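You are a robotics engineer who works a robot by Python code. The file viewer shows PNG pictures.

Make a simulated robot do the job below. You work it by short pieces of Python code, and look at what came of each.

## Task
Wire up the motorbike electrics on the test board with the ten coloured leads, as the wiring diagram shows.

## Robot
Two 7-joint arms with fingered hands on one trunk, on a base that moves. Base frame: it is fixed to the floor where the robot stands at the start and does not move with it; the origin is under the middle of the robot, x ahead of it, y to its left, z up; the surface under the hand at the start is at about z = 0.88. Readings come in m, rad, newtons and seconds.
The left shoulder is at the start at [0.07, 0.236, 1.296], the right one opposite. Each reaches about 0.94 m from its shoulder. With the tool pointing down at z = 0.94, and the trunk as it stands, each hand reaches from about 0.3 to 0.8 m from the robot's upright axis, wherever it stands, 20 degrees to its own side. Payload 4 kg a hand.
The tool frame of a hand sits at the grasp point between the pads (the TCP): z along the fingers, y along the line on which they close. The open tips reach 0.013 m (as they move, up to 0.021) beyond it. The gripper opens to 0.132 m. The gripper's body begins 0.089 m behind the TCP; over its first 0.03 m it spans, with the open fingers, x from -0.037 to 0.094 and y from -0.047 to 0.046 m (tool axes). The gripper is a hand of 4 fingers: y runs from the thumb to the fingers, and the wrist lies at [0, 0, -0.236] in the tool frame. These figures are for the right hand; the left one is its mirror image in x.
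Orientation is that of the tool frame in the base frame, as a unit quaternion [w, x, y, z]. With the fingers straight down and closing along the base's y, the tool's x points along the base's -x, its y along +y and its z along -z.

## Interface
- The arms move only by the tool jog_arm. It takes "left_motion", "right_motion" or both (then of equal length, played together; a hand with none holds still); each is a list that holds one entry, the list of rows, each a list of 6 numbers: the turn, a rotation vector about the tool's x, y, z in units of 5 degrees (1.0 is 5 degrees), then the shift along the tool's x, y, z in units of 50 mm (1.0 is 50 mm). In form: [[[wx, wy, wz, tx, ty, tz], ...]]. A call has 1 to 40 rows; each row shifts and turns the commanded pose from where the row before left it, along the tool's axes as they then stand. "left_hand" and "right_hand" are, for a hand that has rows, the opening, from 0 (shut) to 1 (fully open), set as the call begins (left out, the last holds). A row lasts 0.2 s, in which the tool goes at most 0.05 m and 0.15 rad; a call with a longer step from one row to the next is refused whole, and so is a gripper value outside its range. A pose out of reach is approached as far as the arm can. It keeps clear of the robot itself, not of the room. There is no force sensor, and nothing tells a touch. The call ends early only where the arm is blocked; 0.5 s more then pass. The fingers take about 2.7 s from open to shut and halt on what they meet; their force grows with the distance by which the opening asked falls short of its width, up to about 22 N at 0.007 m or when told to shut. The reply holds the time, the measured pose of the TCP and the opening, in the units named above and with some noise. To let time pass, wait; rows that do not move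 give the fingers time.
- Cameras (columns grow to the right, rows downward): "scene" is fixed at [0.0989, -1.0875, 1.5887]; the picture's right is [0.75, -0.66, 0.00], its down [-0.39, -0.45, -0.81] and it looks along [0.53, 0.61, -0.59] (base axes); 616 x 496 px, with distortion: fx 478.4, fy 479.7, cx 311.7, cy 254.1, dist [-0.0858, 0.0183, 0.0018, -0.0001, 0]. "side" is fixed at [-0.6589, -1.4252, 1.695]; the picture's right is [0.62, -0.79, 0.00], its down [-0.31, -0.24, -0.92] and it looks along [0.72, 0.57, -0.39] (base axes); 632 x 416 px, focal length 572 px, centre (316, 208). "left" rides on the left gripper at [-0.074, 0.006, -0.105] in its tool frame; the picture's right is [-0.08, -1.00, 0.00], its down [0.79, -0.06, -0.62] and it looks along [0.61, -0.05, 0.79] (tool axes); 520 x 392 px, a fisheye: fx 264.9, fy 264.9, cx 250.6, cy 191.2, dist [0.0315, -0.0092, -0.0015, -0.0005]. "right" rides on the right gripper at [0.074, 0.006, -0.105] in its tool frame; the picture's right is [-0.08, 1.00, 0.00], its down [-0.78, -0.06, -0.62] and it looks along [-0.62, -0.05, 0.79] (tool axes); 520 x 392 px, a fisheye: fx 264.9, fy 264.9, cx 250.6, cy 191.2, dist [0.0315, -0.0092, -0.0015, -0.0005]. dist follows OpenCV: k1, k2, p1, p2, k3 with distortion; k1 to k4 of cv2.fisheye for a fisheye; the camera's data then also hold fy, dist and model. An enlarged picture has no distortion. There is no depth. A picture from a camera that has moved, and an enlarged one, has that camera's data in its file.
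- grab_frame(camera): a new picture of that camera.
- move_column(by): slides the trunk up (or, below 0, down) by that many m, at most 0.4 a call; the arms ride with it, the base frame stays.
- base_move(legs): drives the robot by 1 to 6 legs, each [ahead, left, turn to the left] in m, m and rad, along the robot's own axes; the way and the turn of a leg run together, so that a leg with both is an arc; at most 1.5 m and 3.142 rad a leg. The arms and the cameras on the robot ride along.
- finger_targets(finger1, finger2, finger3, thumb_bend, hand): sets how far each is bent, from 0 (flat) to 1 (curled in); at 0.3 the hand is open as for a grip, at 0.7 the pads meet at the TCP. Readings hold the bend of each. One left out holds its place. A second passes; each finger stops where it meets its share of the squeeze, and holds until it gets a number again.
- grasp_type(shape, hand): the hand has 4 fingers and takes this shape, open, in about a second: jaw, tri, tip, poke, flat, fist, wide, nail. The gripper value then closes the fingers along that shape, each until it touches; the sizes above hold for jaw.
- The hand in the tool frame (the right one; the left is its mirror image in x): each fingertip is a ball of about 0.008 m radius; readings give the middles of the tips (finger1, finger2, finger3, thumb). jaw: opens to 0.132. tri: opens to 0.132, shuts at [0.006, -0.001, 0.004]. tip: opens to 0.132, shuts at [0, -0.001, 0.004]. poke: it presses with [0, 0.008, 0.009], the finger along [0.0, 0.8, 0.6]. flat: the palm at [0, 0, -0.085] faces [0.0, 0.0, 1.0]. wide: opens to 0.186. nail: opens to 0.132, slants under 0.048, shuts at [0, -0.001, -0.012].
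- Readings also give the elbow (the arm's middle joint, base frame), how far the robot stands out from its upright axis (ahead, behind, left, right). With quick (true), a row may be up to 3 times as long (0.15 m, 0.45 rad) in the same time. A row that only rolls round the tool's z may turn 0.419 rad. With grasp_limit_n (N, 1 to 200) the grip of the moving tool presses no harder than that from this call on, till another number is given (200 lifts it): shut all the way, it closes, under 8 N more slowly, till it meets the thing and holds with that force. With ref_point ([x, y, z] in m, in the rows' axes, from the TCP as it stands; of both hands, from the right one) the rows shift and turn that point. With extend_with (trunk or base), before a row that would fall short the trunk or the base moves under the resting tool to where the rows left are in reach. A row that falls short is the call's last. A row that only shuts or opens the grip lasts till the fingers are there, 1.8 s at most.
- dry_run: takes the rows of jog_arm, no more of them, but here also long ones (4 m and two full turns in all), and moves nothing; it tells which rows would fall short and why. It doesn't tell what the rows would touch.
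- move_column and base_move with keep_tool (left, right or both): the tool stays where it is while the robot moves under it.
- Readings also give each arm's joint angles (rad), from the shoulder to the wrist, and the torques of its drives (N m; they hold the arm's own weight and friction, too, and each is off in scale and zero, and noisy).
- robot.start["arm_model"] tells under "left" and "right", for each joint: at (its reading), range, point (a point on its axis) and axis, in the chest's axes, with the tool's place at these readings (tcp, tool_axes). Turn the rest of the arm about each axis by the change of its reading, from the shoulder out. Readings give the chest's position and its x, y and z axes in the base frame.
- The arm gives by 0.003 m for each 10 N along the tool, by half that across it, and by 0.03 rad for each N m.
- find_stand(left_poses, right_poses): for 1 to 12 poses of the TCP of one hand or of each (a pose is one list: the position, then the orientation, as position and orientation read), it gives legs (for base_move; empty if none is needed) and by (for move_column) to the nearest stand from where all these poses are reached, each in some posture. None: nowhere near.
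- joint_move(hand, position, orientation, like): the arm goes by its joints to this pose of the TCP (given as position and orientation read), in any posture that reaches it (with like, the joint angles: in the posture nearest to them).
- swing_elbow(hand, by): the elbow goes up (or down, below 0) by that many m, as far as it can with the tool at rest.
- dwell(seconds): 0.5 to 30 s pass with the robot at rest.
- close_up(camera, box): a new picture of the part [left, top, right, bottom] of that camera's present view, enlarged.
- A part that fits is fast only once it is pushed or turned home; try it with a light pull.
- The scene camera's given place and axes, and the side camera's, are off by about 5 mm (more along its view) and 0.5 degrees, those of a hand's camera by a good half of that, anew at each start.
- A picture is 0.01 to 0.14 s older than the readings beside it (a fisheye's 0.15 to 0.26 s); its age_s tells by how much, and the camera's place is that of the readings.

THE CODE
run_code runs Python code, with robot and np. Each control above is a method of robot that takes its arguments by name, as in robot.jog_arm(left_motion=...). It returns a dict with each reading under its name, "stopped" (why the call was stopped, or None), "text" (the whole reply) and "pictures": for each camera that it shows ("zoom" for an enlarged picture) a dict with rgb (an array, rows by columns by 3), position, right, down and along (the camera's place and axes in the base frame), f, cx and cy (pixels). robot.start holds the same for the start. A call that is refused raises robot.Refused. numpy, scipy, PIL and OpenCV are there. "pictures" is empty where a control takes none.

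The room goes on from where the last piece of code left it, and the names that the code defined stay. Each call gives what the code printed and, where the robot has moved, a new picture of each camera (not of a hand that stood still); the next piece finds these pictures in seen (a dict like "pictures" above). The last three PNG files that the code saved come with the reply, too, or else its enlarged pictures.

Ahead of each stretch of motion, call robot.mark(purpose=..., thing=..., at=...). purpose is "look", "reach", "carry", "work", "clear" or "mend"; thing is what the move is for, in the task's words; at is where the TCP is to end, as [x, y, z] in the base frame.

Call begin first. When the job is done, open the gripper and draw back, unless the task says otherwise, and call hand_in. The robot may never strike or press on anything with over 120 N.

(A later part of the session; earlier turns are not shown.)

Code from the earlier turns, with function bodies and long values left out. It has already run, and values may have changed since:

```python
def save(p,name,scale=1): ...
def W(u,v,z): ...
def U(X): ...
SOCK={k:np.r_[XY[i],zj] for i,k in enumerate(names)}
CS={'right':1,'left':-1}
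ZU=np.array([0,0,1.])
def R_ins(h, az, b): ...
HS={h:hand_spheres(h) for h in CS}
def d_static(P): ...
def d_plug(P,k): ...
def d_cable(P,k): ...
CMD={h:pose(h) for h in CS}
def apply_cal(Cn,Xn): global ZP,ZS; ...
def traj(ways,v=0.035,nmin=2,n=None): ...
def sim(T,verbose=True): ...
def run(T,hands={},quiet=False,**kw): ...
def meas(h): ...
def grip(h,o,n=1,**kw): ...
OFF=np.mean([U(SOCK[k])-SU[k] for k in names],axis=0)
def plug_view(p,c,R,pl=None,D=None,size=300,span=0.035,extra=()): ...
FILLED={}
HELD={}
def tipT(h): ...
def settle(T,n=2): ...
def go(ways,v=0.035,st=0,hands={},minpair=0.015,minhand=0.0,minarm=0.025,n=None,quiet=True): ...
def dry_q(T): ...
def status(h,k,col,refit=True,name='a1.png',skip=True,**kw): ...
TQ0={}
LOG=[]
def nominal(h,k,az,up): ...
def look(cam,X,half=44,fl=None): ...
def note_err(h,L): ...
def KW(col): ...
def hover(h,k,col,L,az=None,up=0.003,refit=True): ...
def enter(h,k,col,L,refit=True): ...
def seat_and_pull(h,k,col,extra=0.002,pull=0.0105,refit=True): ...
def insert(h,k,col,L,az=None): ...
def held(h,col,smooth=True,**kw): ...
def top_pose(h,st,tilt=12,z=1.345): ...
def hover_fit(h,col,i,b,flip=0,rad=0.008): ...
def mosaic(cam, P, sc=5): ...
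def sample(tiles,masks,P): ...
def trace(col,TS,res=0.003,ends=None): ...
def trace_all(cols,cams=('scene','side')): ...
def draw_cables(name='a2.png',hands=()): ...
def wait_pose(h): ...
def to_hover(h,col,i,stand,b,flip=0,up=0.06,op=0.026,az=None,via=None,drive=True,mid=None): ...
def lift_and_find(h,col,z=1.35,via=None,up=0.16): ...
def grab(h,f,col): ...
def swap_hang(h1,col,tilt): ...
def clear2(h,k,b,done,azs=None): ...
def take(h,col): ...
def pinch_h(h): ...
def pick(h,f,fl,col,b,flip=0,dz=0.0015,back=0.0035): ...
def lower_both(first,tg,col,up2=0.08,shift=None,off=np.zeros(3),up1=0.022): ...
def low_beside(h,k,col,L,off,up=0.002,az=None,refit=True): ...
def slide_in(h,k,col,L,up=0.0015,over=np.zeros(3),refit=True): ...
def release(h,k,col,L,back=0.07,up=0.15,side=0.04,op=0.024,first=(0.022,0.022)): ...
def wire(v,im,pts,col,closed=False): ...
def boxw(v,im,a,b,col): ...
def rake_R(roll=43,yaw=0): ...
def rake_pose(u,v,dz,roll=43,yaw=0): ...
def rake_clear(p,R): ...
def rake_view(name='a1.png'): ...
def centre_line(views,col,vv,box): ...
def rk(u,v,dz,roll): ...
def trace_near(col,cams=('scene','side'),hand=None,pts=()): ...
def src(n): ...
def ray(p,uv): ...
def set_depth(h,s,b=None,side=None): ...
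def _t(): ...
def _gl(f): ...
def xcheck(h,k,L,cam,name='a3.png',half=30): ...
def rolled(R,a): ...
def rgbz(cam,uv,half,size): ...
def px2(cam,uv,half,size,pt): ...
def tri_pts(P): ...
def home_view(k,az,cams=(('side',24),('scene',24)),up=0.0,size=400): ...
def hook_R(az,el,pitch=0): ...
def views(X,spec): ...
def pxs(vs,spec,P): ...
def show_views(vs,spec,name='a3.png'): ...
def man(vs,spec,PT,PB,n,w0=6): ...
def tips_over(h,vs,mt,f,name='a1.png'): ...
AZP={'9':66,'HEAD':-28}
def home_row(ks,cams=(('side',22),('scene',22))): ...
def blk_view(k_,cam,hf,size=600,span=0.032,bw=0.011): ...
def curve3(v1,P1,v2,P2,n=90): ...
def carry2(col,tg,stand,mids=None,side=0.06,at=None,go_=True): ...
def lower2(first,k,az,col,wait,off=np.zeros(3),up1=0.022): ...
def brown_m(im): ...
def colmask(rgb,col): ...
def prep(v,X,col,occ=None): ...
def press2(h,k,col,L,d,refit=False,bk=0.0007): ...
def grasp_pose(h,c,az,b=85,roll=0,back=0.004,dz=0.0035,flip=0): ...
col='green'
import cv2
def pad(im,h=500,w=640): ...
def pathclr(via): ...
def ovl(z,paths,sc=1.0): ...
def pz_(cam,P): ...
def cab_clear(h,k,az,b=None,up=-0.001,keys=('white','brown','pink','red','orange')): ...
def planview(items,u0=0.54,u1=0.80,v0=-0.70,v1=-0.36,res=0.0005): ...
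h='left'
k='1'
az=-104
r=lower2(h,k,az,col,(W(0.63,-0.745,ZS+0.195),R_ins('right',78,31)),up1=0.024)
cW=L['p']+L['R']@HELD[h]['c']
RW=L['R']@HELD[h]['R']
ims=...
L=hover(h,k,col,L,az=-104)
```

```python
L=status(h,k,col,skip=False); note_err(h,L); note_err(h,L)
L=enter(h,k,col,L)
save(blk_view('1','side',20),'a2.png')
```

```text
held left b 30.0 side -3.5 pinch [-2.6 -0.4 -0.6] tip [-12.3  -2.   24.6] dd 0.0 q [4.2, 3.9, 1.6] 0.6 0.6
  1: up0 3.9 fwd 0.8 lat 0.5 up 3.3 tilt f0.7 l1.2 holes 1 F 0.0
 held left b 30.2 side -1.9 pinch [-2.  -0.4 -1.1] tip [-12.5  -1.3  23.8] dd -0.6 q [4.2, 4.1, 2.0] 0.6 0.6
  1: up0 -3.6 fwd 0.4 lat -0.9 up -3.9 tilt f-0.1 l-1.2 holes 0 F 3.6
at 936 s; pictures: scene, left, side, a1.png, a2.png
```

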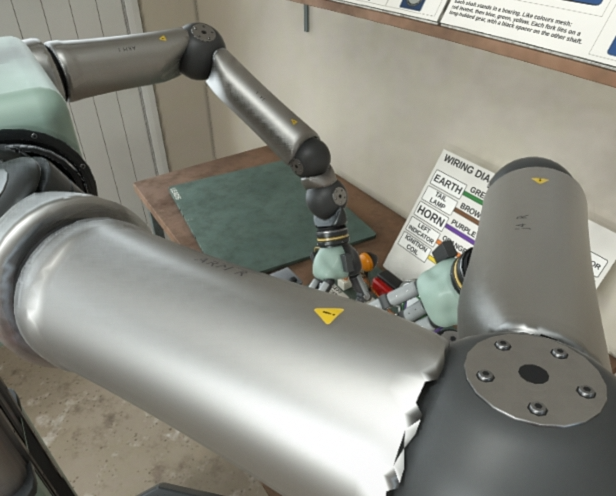

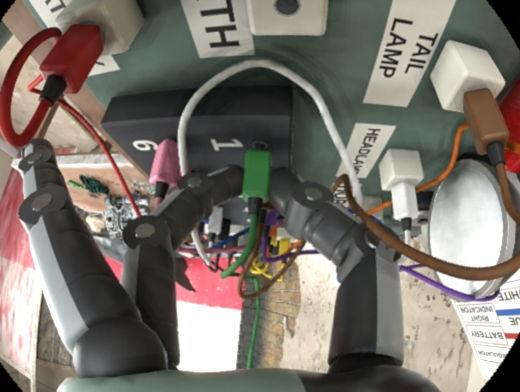

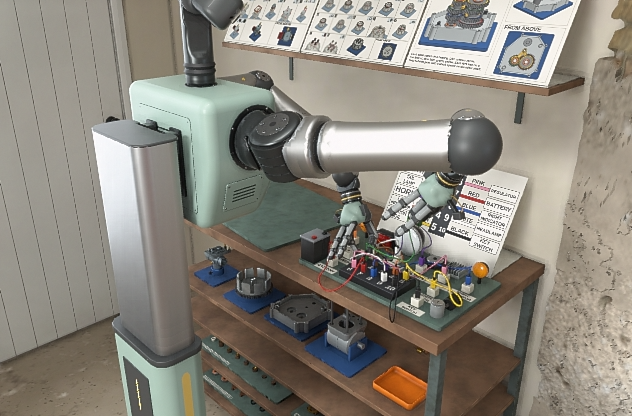

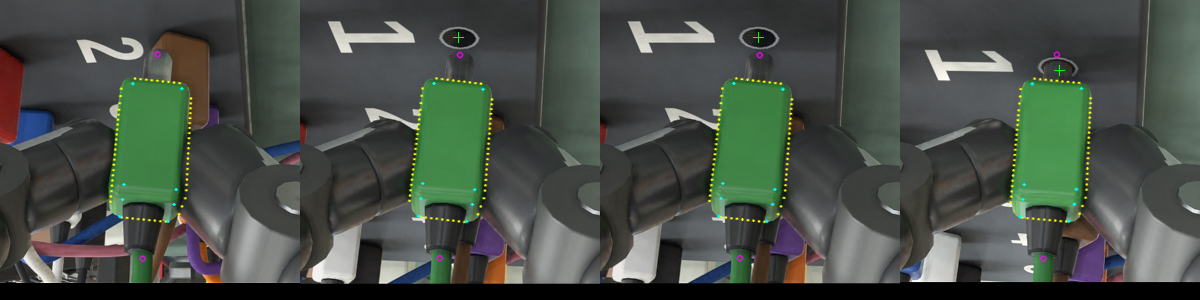

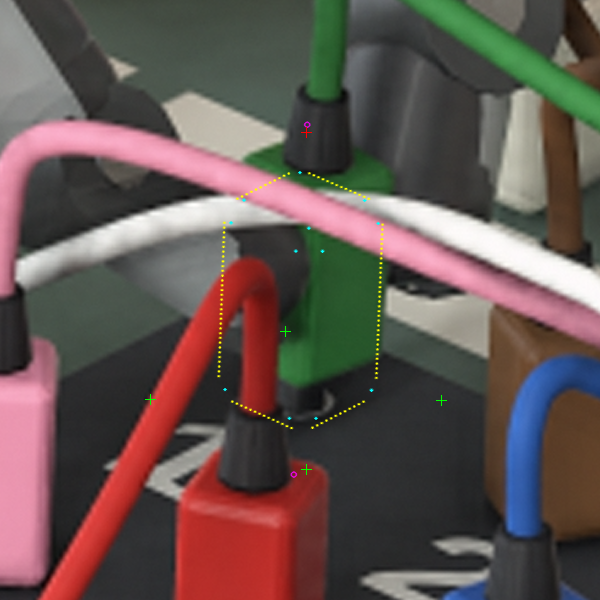

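```python
L=press2(h,k,col,L,d=0.010,bk=0.0005,refit=True); AZP['1']=-104
save(blk_view('1','side',20),'a2.png')
```

```text
held left b 30.3 side -1.4 pinch [-1.4 -0.6 -1.1] tip [-12.3  -0.9  23.2] dd -0.9 q [2.9, 3.9, 1.7] 0.5 0.6
  1: up0 -9.0 fwd 0.6 lat -0.3 up -9.4 tilt f-0.0 l-1.8 holes 1 F 10.7
at 937 s; pictures: scene, left, side, a1.png, a2.png
```

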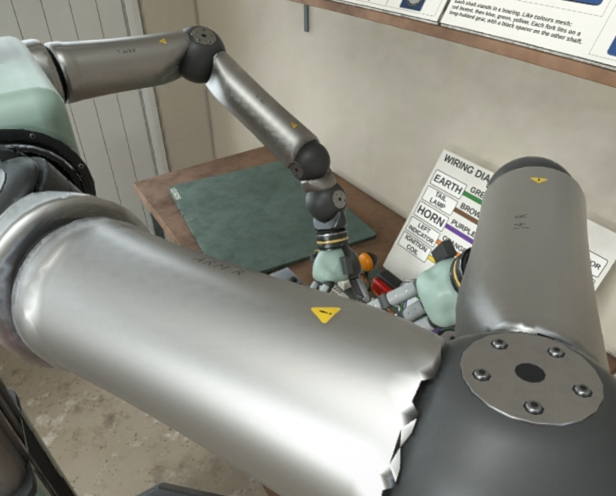

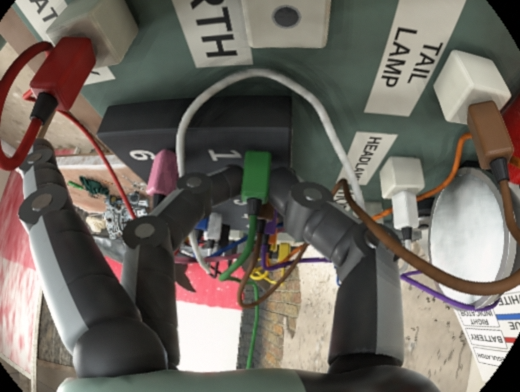

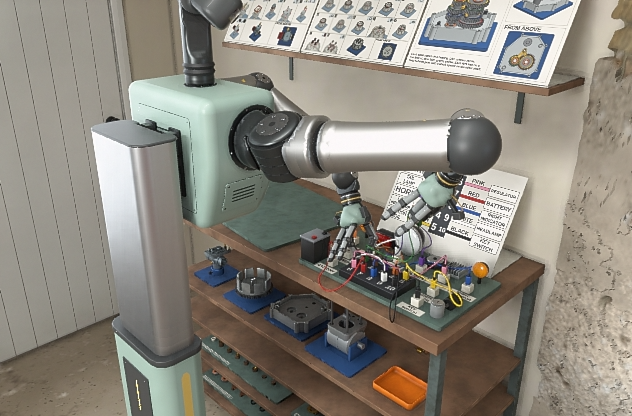

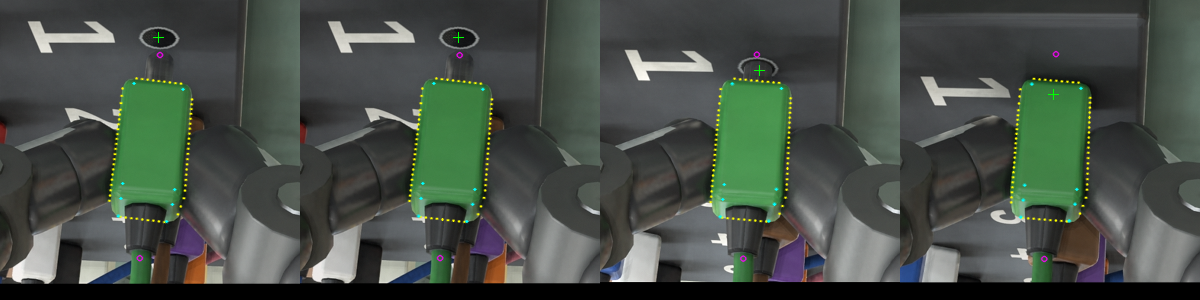

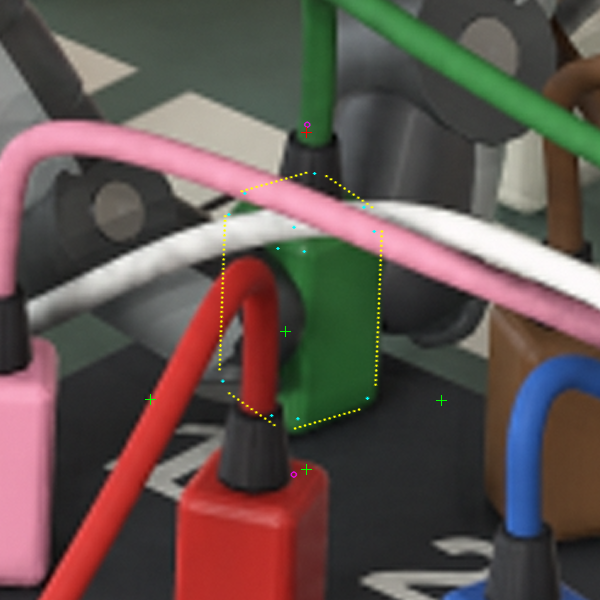

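```python
L=seat_and_pull(h,k,col,extra=0.002,pull=0.0092)
save(blk_view('1','side',20),'a2.png')
z=look('left',SOCK['1']+W(0.045,0.0,0.045),110); save(z,'a3.png')
```

```text
pressed 14.3
 held left b 29.6 side -3.2 pinch [-2.4 -0.5 -0.8] tip [-12.2  -1.8  24.5] dd -0.1 q [3.7, 4.7, 1.6] 0.4 0.5
  1: up0 -8.9 fwd -0.9 lat -0.1 up -8.3 tilt f0.2 l0.1 holes 1 F -3.2
at 939 s; pictures: scene, side, a1.png, a2.png, a3.png
```

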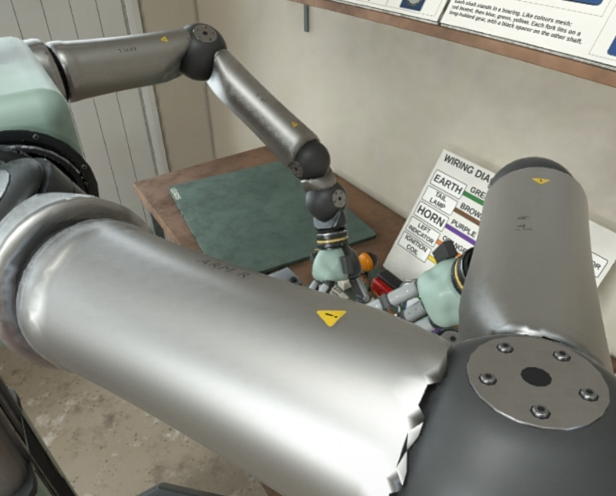

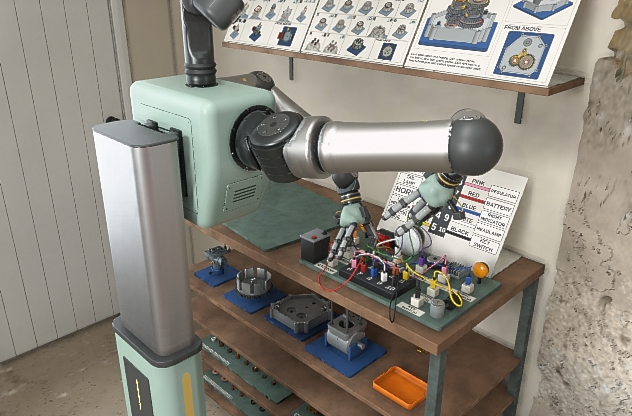

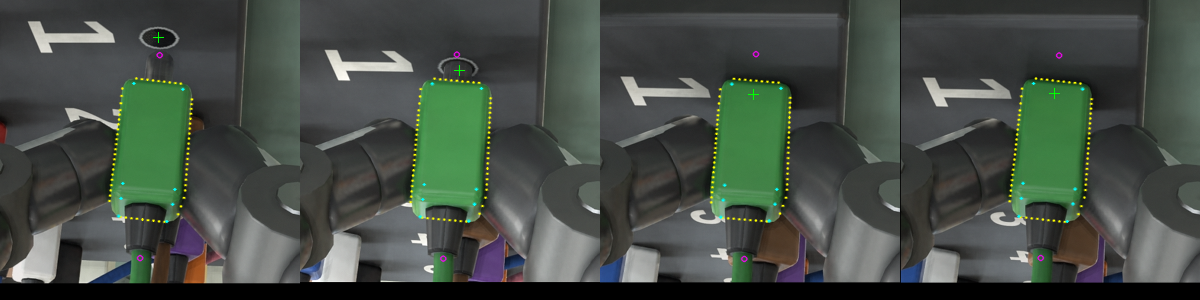

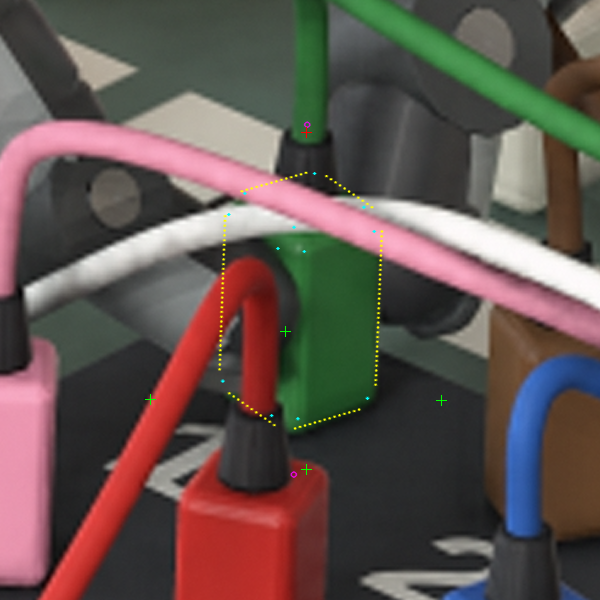

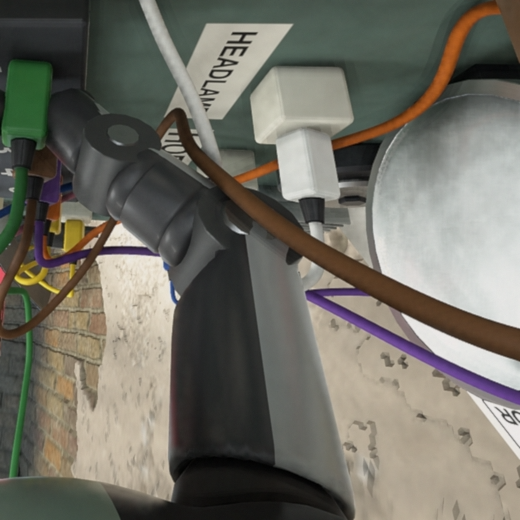

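```python
p,R=CMD[h]; hz=L['hz']; end=p+ZU*0.085-hz*0.025
robot.mark(purpose='clear',thing='green plug in socket 1',at=[float(x) for x in end])
grip(h,0.022/0.132,n=2); FILLED[k]=col; HELD.pop(h,None); TQ0.pop(h,None)
r=go({h:[(p+ZU*0.03-hz*0.008,R),(end,R)]},v=0.02,st=1,minhand=-0.004,minpair=0.005)
save(look('side',SOCK['1']+ZU*0.05,60),'a1.png'); save(look('right',SOCK['1']+ZU*0.04,70),'a2.png')
```

```text
grip left t 940.1 open 0.0228 [0.0, 0.63, 0.01, 0.64] [-0.0003, 0.0195, 0.0054] [0.0002, -0.0211, 0.0037]
at 942 s; pictures: scene, left, side, a1.png, a2.png
```

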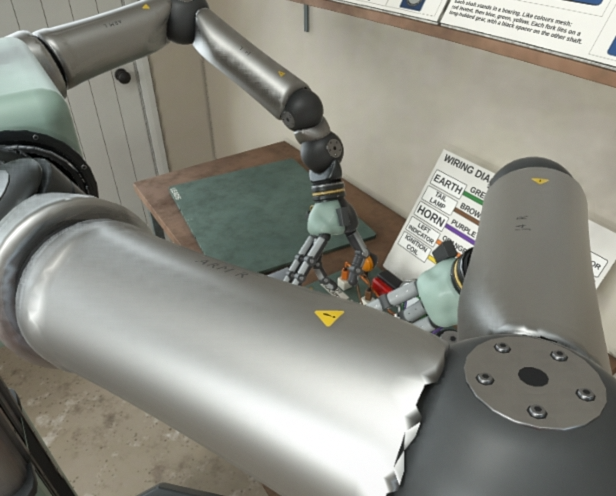

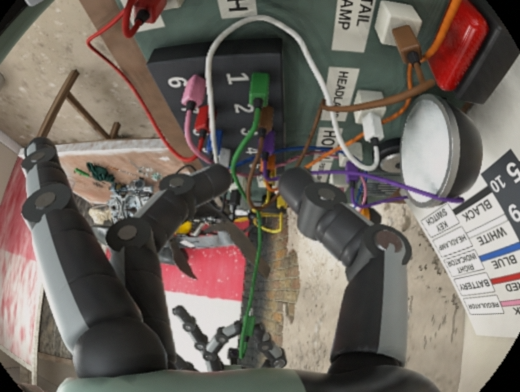

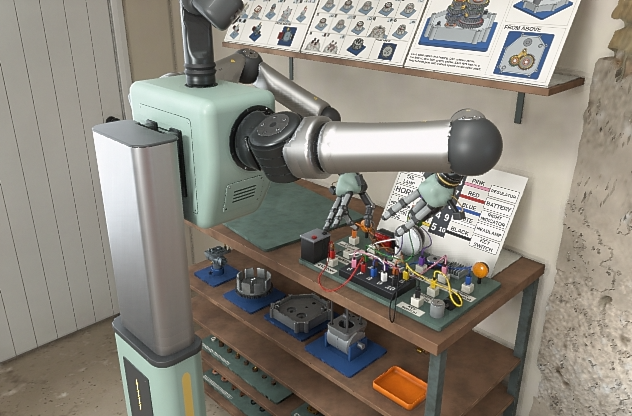

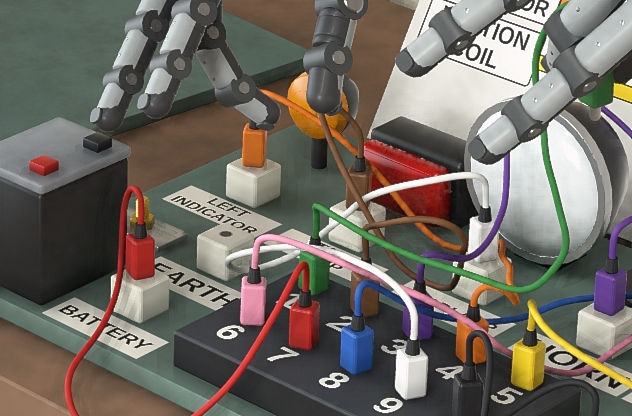

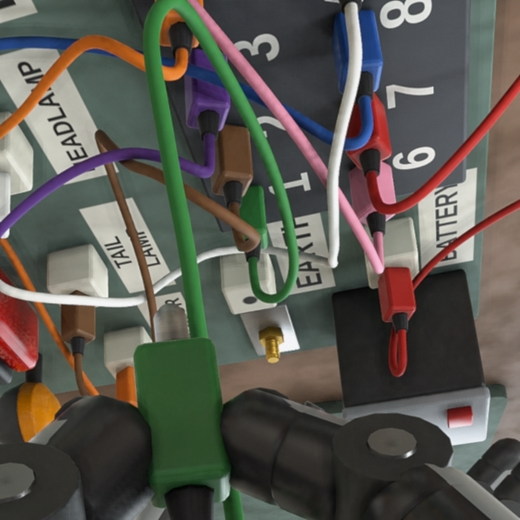

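```python
h='right'; k='EARTH'; az=99
for i in range(2): held(h,col,verbose=i==1)
wr=[(W(0.585,-0.61,ZS+0.215),R_ins(h,66,31)),(W(0.612,-0.475,ZS+0.195),R_ins(h,70,31)),(W(0.653,-0.476,ZS+0.135),R_ins(h,84,31))]
wl=[(W(0.655,-0.40,ZS+0.17),R_ins('left',-100,31)),(W(0.665,-0.29,ZS+0.19),R_ins('left',-95,31))]
T=settle(traj({h:wr,'left':wl},v=0.028),1); rep,pair=sim(T)
print([round(float(np.linalg.norm(a[0]-b[0])),2) for a,b in zip(T['left'],T['right'])])
if pair>0.04 and dry_q(T) and min(rep[x][2] for x in CS)>0.02:
    robot.mark(purpose='carry',thing='green plug to socket EARTH',at=[float(x) for x in nominal(h,k,az,0.0)[0]]); run(T)
    save(look('side',SOCK['EARTH']+ZU*0.08,65),'a1.png'); save(look('left',SOCK['EARTH']+ZU*0.07,110),'a2.png')
```

```text
held right b 31.1 side -2.8 pinch [-5.  -0.4  1.9] tip [11.7 -2.6 27.7] dd 1.4 q [3.7, 2.6, 3.4] 0.7 0.7
 sim right jm,arm,hand,err [0.194 0.197 0.068 0.   ] [ 1.48  0.64 -1.62  1.86 -0.96  0.04 -0.27]
 sim left jm,arm,hand,err [0.362 0.157 0.054 0.   ] [ 1.7   0.96 -1.73  1.79 -1.1   0.44 -0.74]
 sim rows 18 pair 0.081
[0.23, 0.22, 0.22, 0.21, 0.21, 0.2, 0.19, 0.18, 0.17, 0.16, 0.15, 0.15, 0.15, 0.16, 0.18, 0.19, 0.19, 0.19]
 ran right t 946.6 err [ 0.5 -0.  -1.3] 0.23 open 0.0851 q [ 1.8   0.57 -2.07  1.91 -0.62  0.14 -0.12]
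 ran left t 946.6 err [-0.8  1.5  0.8] 0.15 open 0.0225 q [ 2.    0.92 -2.16  1.84 -0.83  0.53 -0.62]
at 947 s; pictures: scene, right, left, side, a1.png, a2.png
```

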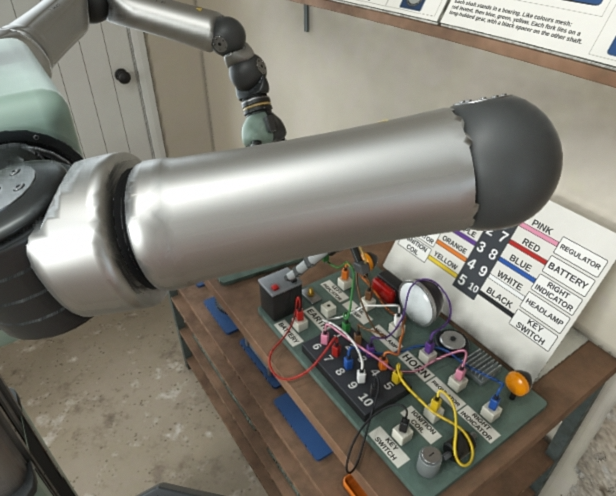

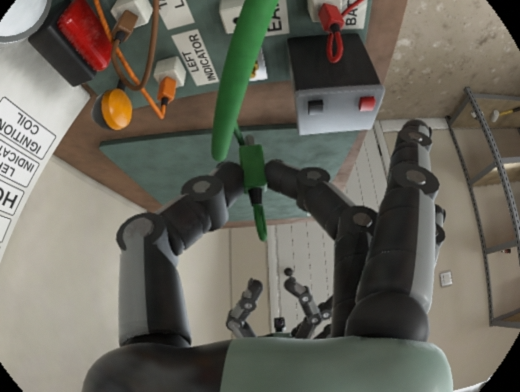

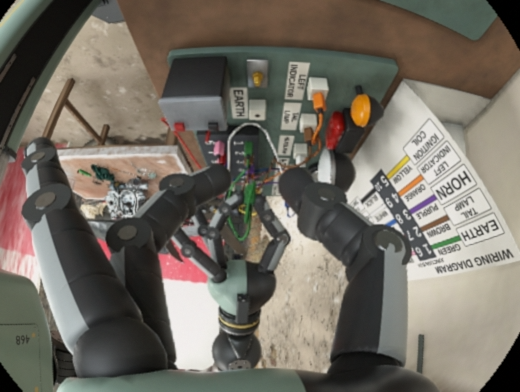

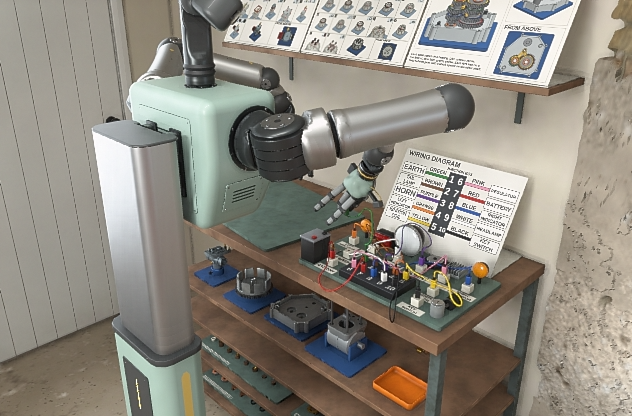

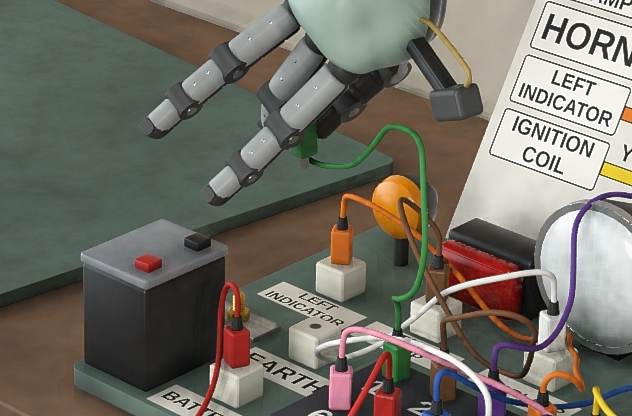

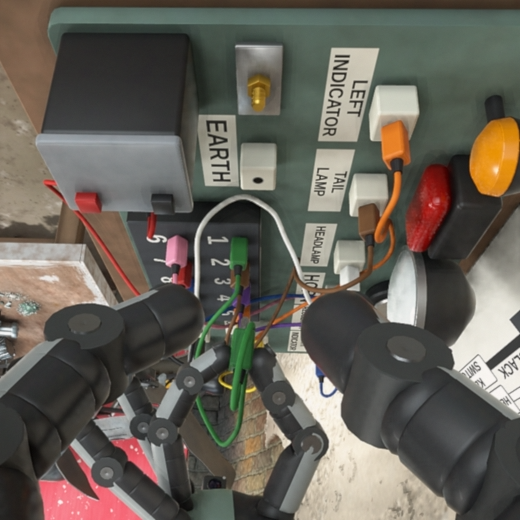

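```python
Xg=W(0.645,-0.53,ZS+0.11)
ZV={'side':look('side',Xg,45),'left':look('left',Xg,62),'scene':look('scene',Xg-ZU*0.03,55)}
for i,z in enumerate(ZV.values()): save(ovl(z,[]),f'a{i+1}.png')
```

```text
at 947 s; pictures: a1.png, a2.png, a3.png
```

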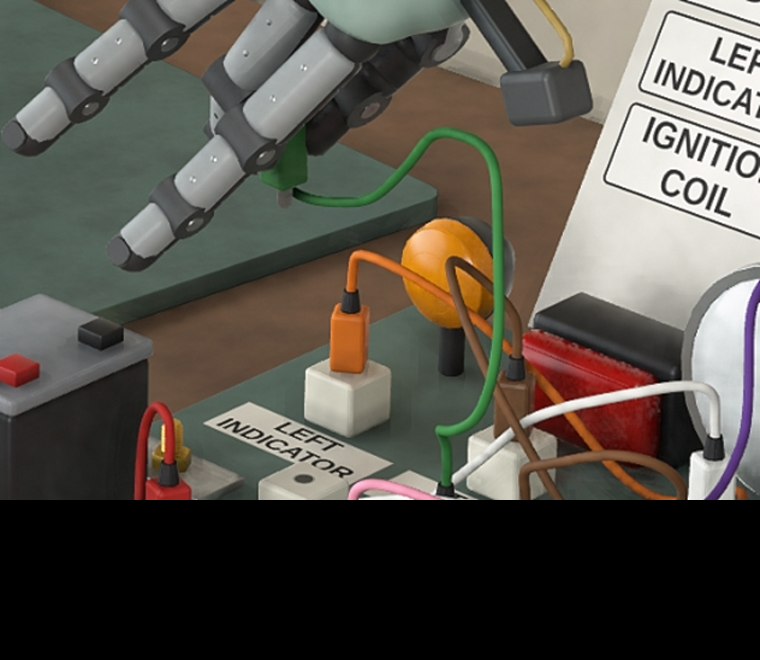

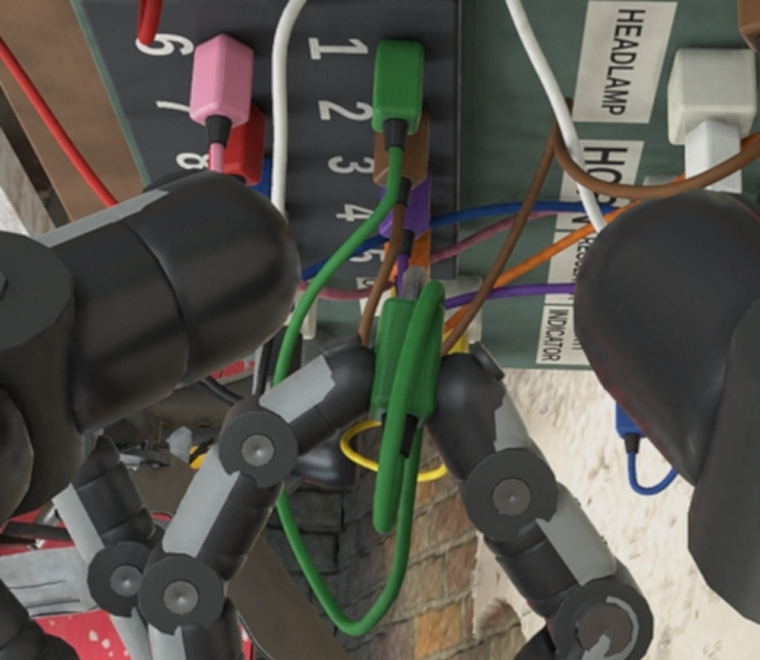

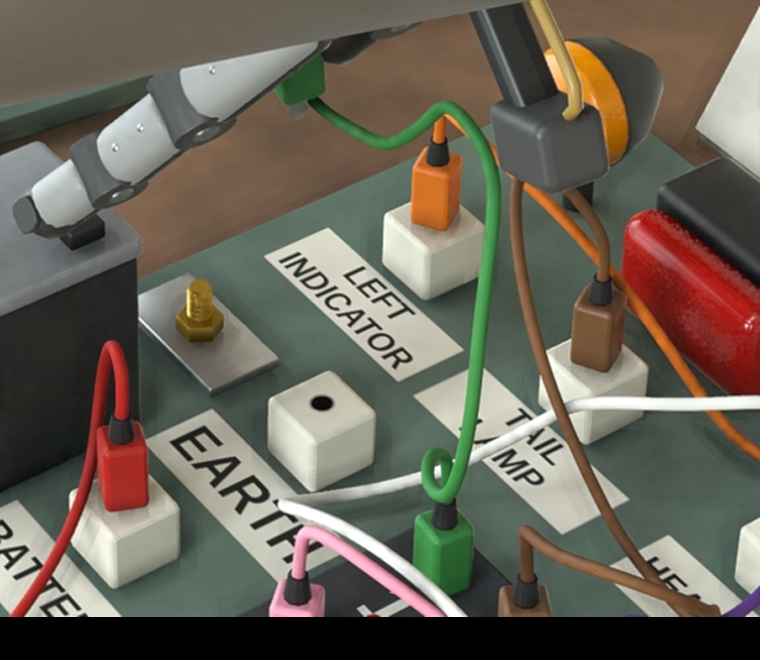

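```python
gS=[(445,485),(444,440),(441,430),(455,430),(480,412),(495,370),(499,280),(497,190),(487,150),(465,133),(440,132),(420,150),(395,182),(365,200),(330,201),(298,193)]
gC=[(444,500),(443,462),(436,451),(426,462),(430,488),(445,490),(462,455),(477,380),(487,290),(493,200),(485,150),(465,115),(445,105),(425,120),(400,141),(380,142),(345,125),(312,101)]
gL=[(396,145),(395,190),(380,217),(335,260),(300,310),(282,380),(278,440),(283,505),(310,570),(340,622),(358,630),(385,605),(402,550),(410,470),(420,380),(428,310),(431,290)]
Yg=curve3(ZV['left'],pz_('left',gL),ZV['side'],pz_('side',gS),n=60)
print(np.round(Yg[::4]-[0,0,ZS],3).tolist()); pm,Rm=meas(h); print('tip',U(pm+Rm@tipT(h))-[0,0,ZS])
save(ovl(ZV['scene'],[([W(*x) for x in Yg],(255,0,0))]),'a1.png')
def envc(p,R):
    P=U(HS[h][:,:3]@R.T+p)-OFF; r=HS[h][:,3]; far=np.linalg.norm(HS[h][:,:3],axis=1)>0.025
    st=(d_static(P)-r)[far].min(); pl=min((d_plug(P,j)-r).min() for j in FILLED); cb=min((d_cable(P,j)-r).min() for j in FILLED)
    return [int(x*1000) for x in (st,pl,cb)]
for u_,v_,z_,a_ in ((0.635,-0.48,0.125,45),(0.635,-0.485,0.10,40),(0.64,-0.485,0.085,40),(0.645,-0.485,0.075,50),(0.655,-0.483,0.07,70),(0.661,-0.482,0.06,85),(0.661,-0.482,0.05,97)):
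    print(u_,v_,z_,a_,envc(W(u_,v_,ZS+z_),R_ins(h,a_,31)))
```

```text
len 0.289
[[0.645, -0.56, 0.033], [0.643, -0.562, 0.048], [0.632, -0.57, 0.058], [0.621, -0.581, 0.068], [0.615, -0.596, 0.08], [0.613, -0.605, 0.095], [0.614, -0.606, 0.113], [0.62, -0.601, 0.132], [0.629, -0.592, 0.149], [0.641, -0.571, 0.161], [0.65, -0.547, 0.155], [0.652, -0.536, 0.143], [0.654, -0.526, 0.131], [0.655, -0.512, 0.121], [0.657, -0.492, 0.114]]
tip [ 0.6574 -0.4727  0.1049]
0.635 -0.48 0.125 45 [52, 84, 57]
0.635 -0.485 0.1 40 [27, 61, 37]
0.64 -0.485 0.085 40 [12, 51, 29]
0.645 -0.485 0.075 50 [2, 45, 23]
0.655 -0.483 0.07 70 [17, 39, 21]
0.661 -0.482 0.06 85 [14, 30, 21]
0.661 -0.482 0.05 97 [25, 33, 15]
at 947 s; pictures: a1.png
```

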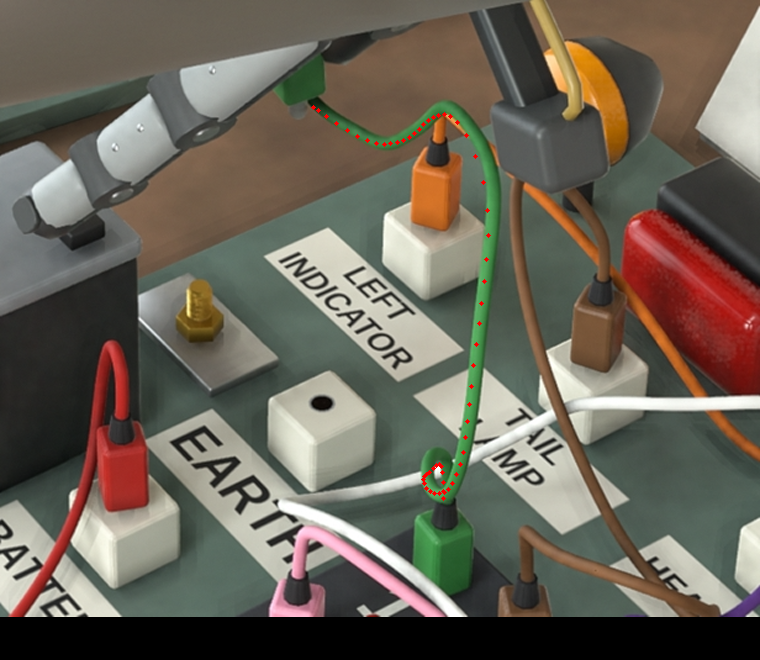

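```python
wr=[(W(0.638,-0.476,ZS+0.137),R_ins(h,52,31)),(W(0.634,-0.482,ZS+0.105),R_ins(h,42,31))]
r=go({h:wr},v=0.02,st=1,quiet=False)
Xg=W(0.655,-0.52,ZS+0.09)
ZV={'side':look('side',Xg,48),'left':look('left',Xg,70),'scene':look('scene',Xg-ZU*0.02,60)}
for i,z in enumerate(ZV.values()): save(ovl(z,[]),f'a{i+1}.png')
```

```text
sim right jm,arm,hand,err [0.401 0.204 0.033 0.   ] [ 1.4   0.6  -1.66  2.11 -1.03 -0.56  0.59]
 sim rows 16 pair 0.104
 ran right t 951.1 err [ 2.5  0.4 -0.9] 0.28 open 0.0851 q [ 1.7   0.52 -2.03  2.13 -0.78 -0.49  0.71]
at 951 s; pictures: scene, right, side, a1.png, a2.png, a3.png
```

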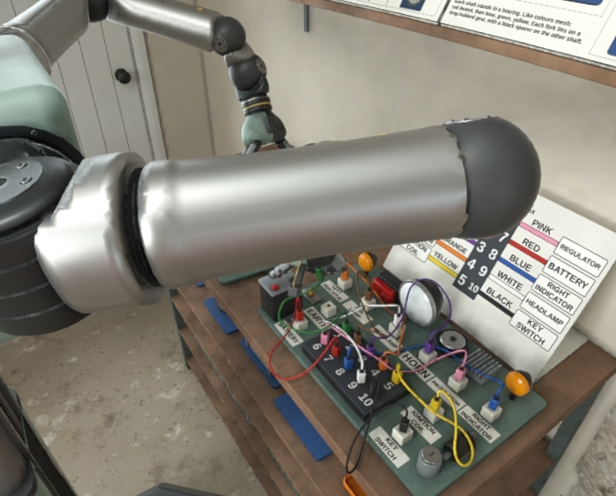

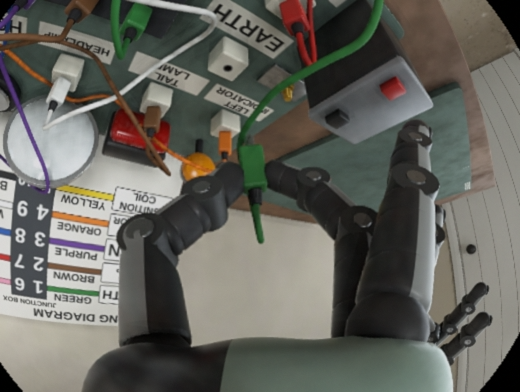

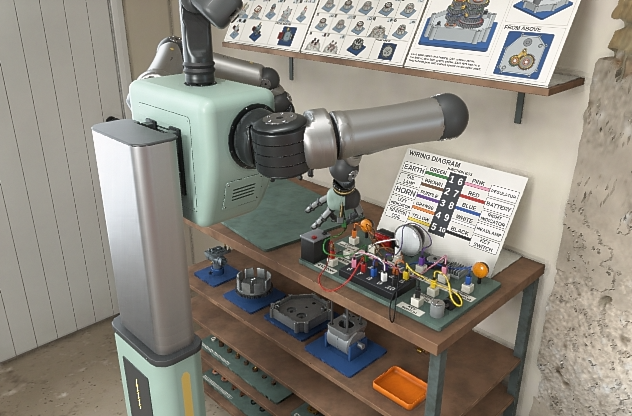

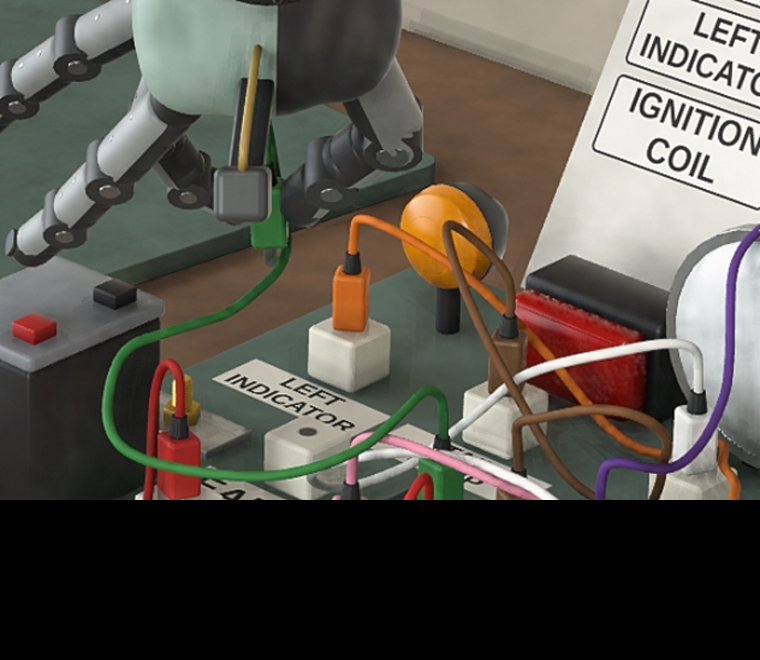

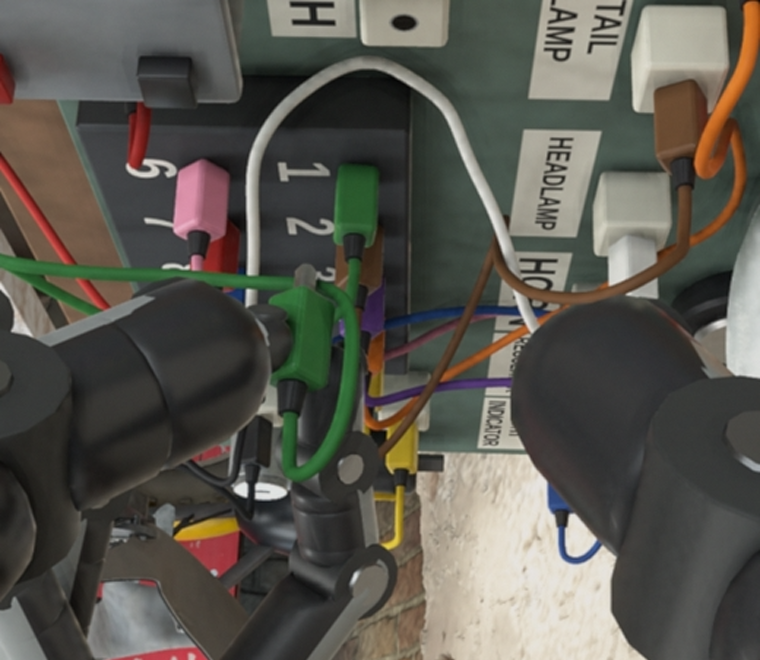

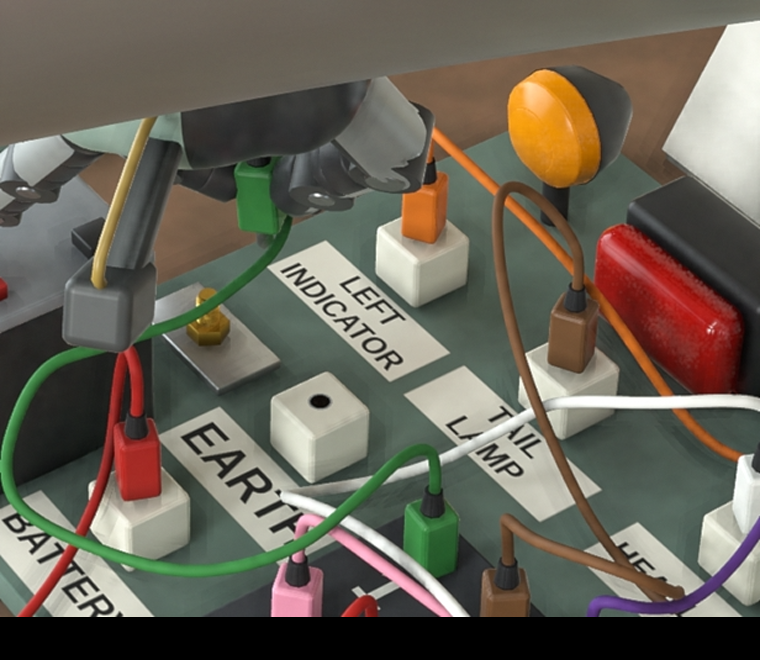

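```python
pm,Rm=meas(h); tip=pm+Rm@tipT(h)
ims=[cv2.resize(look(cam,tip+ZU*0.012,hf)['rgb'],sz,interpolation=cv2.INTER_CUBIC) for cam,hf,sz in (('right',50,(500,500)),('left',36,(500,500)))]
save(np.hstack(ims),'a1.png')
ims=[cv2.resize(look(cam,tip+ZU*0.008,hf)['rgb'],sz,interpolation=cv2.INTER_CUBIC) for cam,hf,sz in (('side',18,(760,500)),('scene',22,(616,500)))]
save(np.hstack(ims),'a2.png'); print(U(tip)-[0,0,ZS])
```

```text
[ 0.64   -0.4819  0.0756]
at 951 s; pictures: a1.png, a2.png
```

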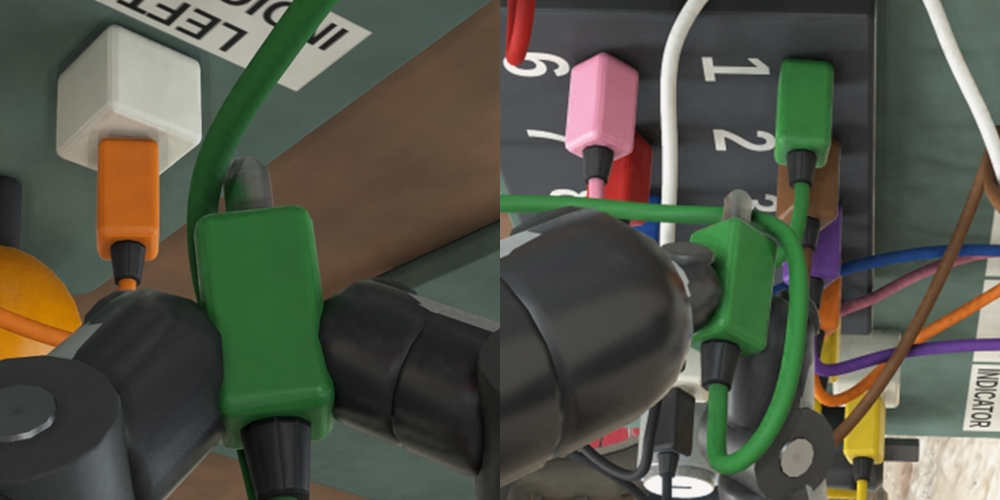

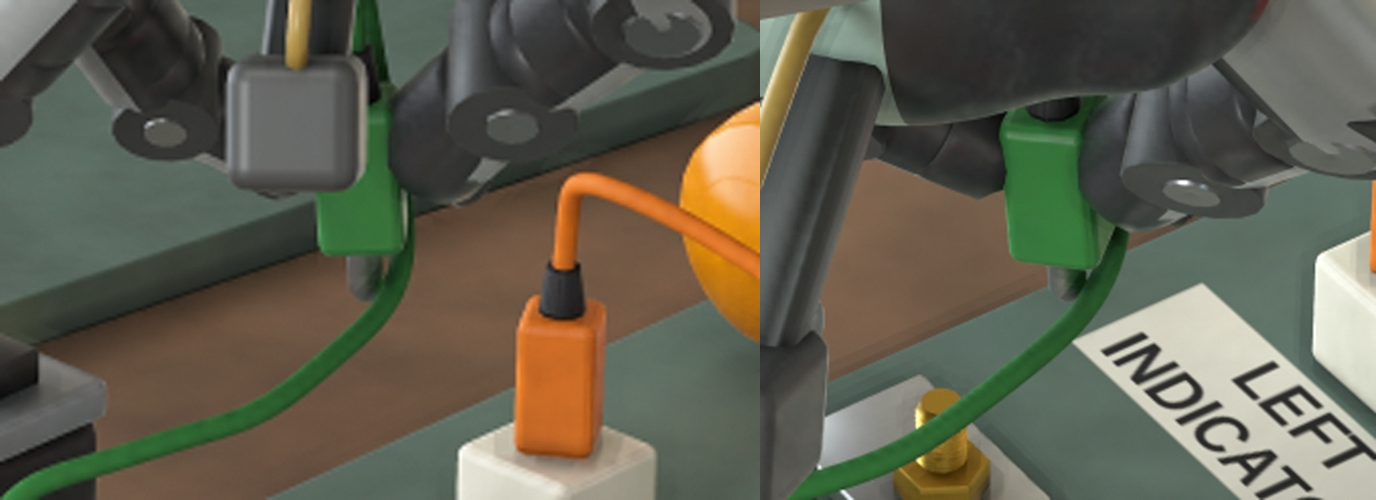

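```python
robot.mark(purpose='mend',thing='green lead, slack caught beside the pin',at=[float(x) for x in W(0.64,-0.505,ZS+0.215)])
r=go({h:[(W(0.64,-0.505,ZS+0.215),R_ins(h,55,5))]},v=0.022,st=2,quiet=False)
pm,Rm=meas(h); tip=pm+Rm@tipT(h)
save(look('side',W(0.62,-0.53,ZS+0.13),62),'a1.png')
ims=[cv2.resize(look(cam,tip+ZU*0.005,hf)['rgb'],sz,interpolation=cv2.INTER_CUBIC) for cam,hf,sz in (('right',70,(500,500)),('left',60,(500,500)))]
save(np.hstack(ims),'a2.png')
```

```text
sim right jm,arm,hand,err [0.305 0.184 0.037 0.   ] [ 2.03  0.32 -1.96  1.85 -1.14  0.3   0.57]
 sim rows 12 pair 0.106
 ran right t 953.8 err [0.1 1.  0.7] 0.26 open 0.0851 q [ 2.02  0.32 -1.93  1.86 -1.17  0.3   0.58]
at 954 s; pictures: scene, right, side, a1.png, a2.png
```

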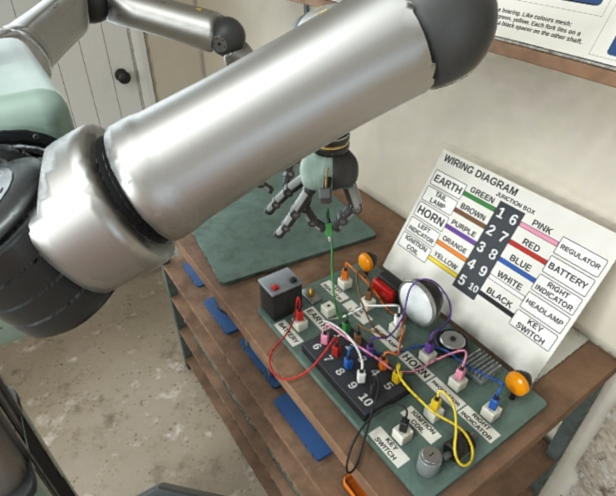

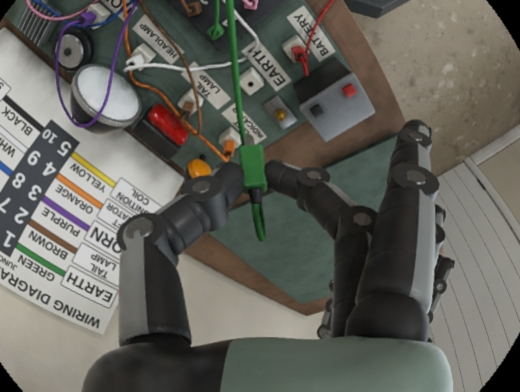

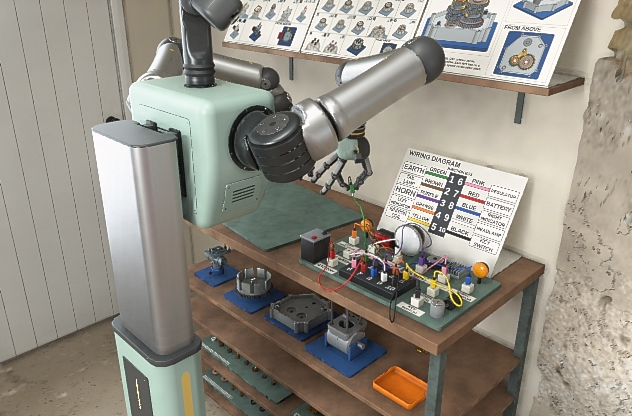

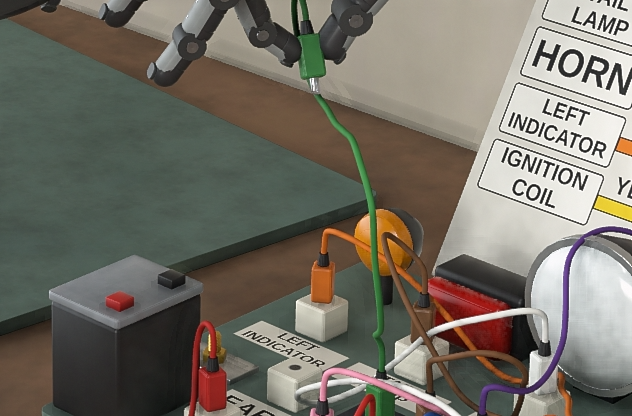

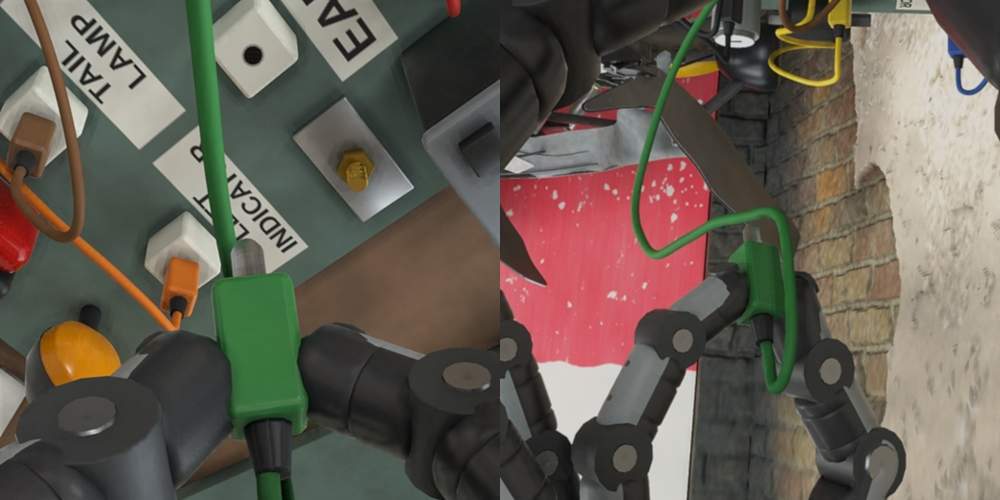

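```python
robot.mark(purpose='carry',thing='green plug to socket EARTH',at=[float(x) for x in nominal(h,k,az,0.0)[0]])
r=go({h:[(W(0.655,-0.483,ZS+0.125),R_ins(h,58,5))]},v=0.02,st=2,quiet=False)
def looks(X=None):
    pm,Rm=meas(h); tip=pm+Rm@tipT(h); print('tip',np.round(U(tip)-[0,0,ZS],3))
    X=W(0.62,-0.51,ZS+0.07) if X is None else X
    save(np.hstack([look('side',X,52)['rgb'],look('scene',X,62)['rgb'][42:458]]),'a1.png')
    save(np.hstack([cv2.resize(look(cam,tip+ZU*0.005,hf)['rgb'],(500,500),interpolation=cv2.INTER_CUBIC) for cam,hf in (('right',70),('left',55))]),'a2.png')
looks()
```

```text
sim right jm,arm,hand,err [0.32  0.184 0.06  0.   ] [ 1.8   0.24 -1.96  1.71 -1.13  0.14  0.45]
 sim rows 9 pair 0.111
 ran right t 955.6 err [1.9 0.9 0.3] 0.61 open 0.0851 q [ 1.86  0.22 -2.03  1.73 -1.06  0.16  0.49]
tip [ 0.654 -0.491  0.098]
at 956 s; pictures: scene, right, side, a1.png, a2.png
```

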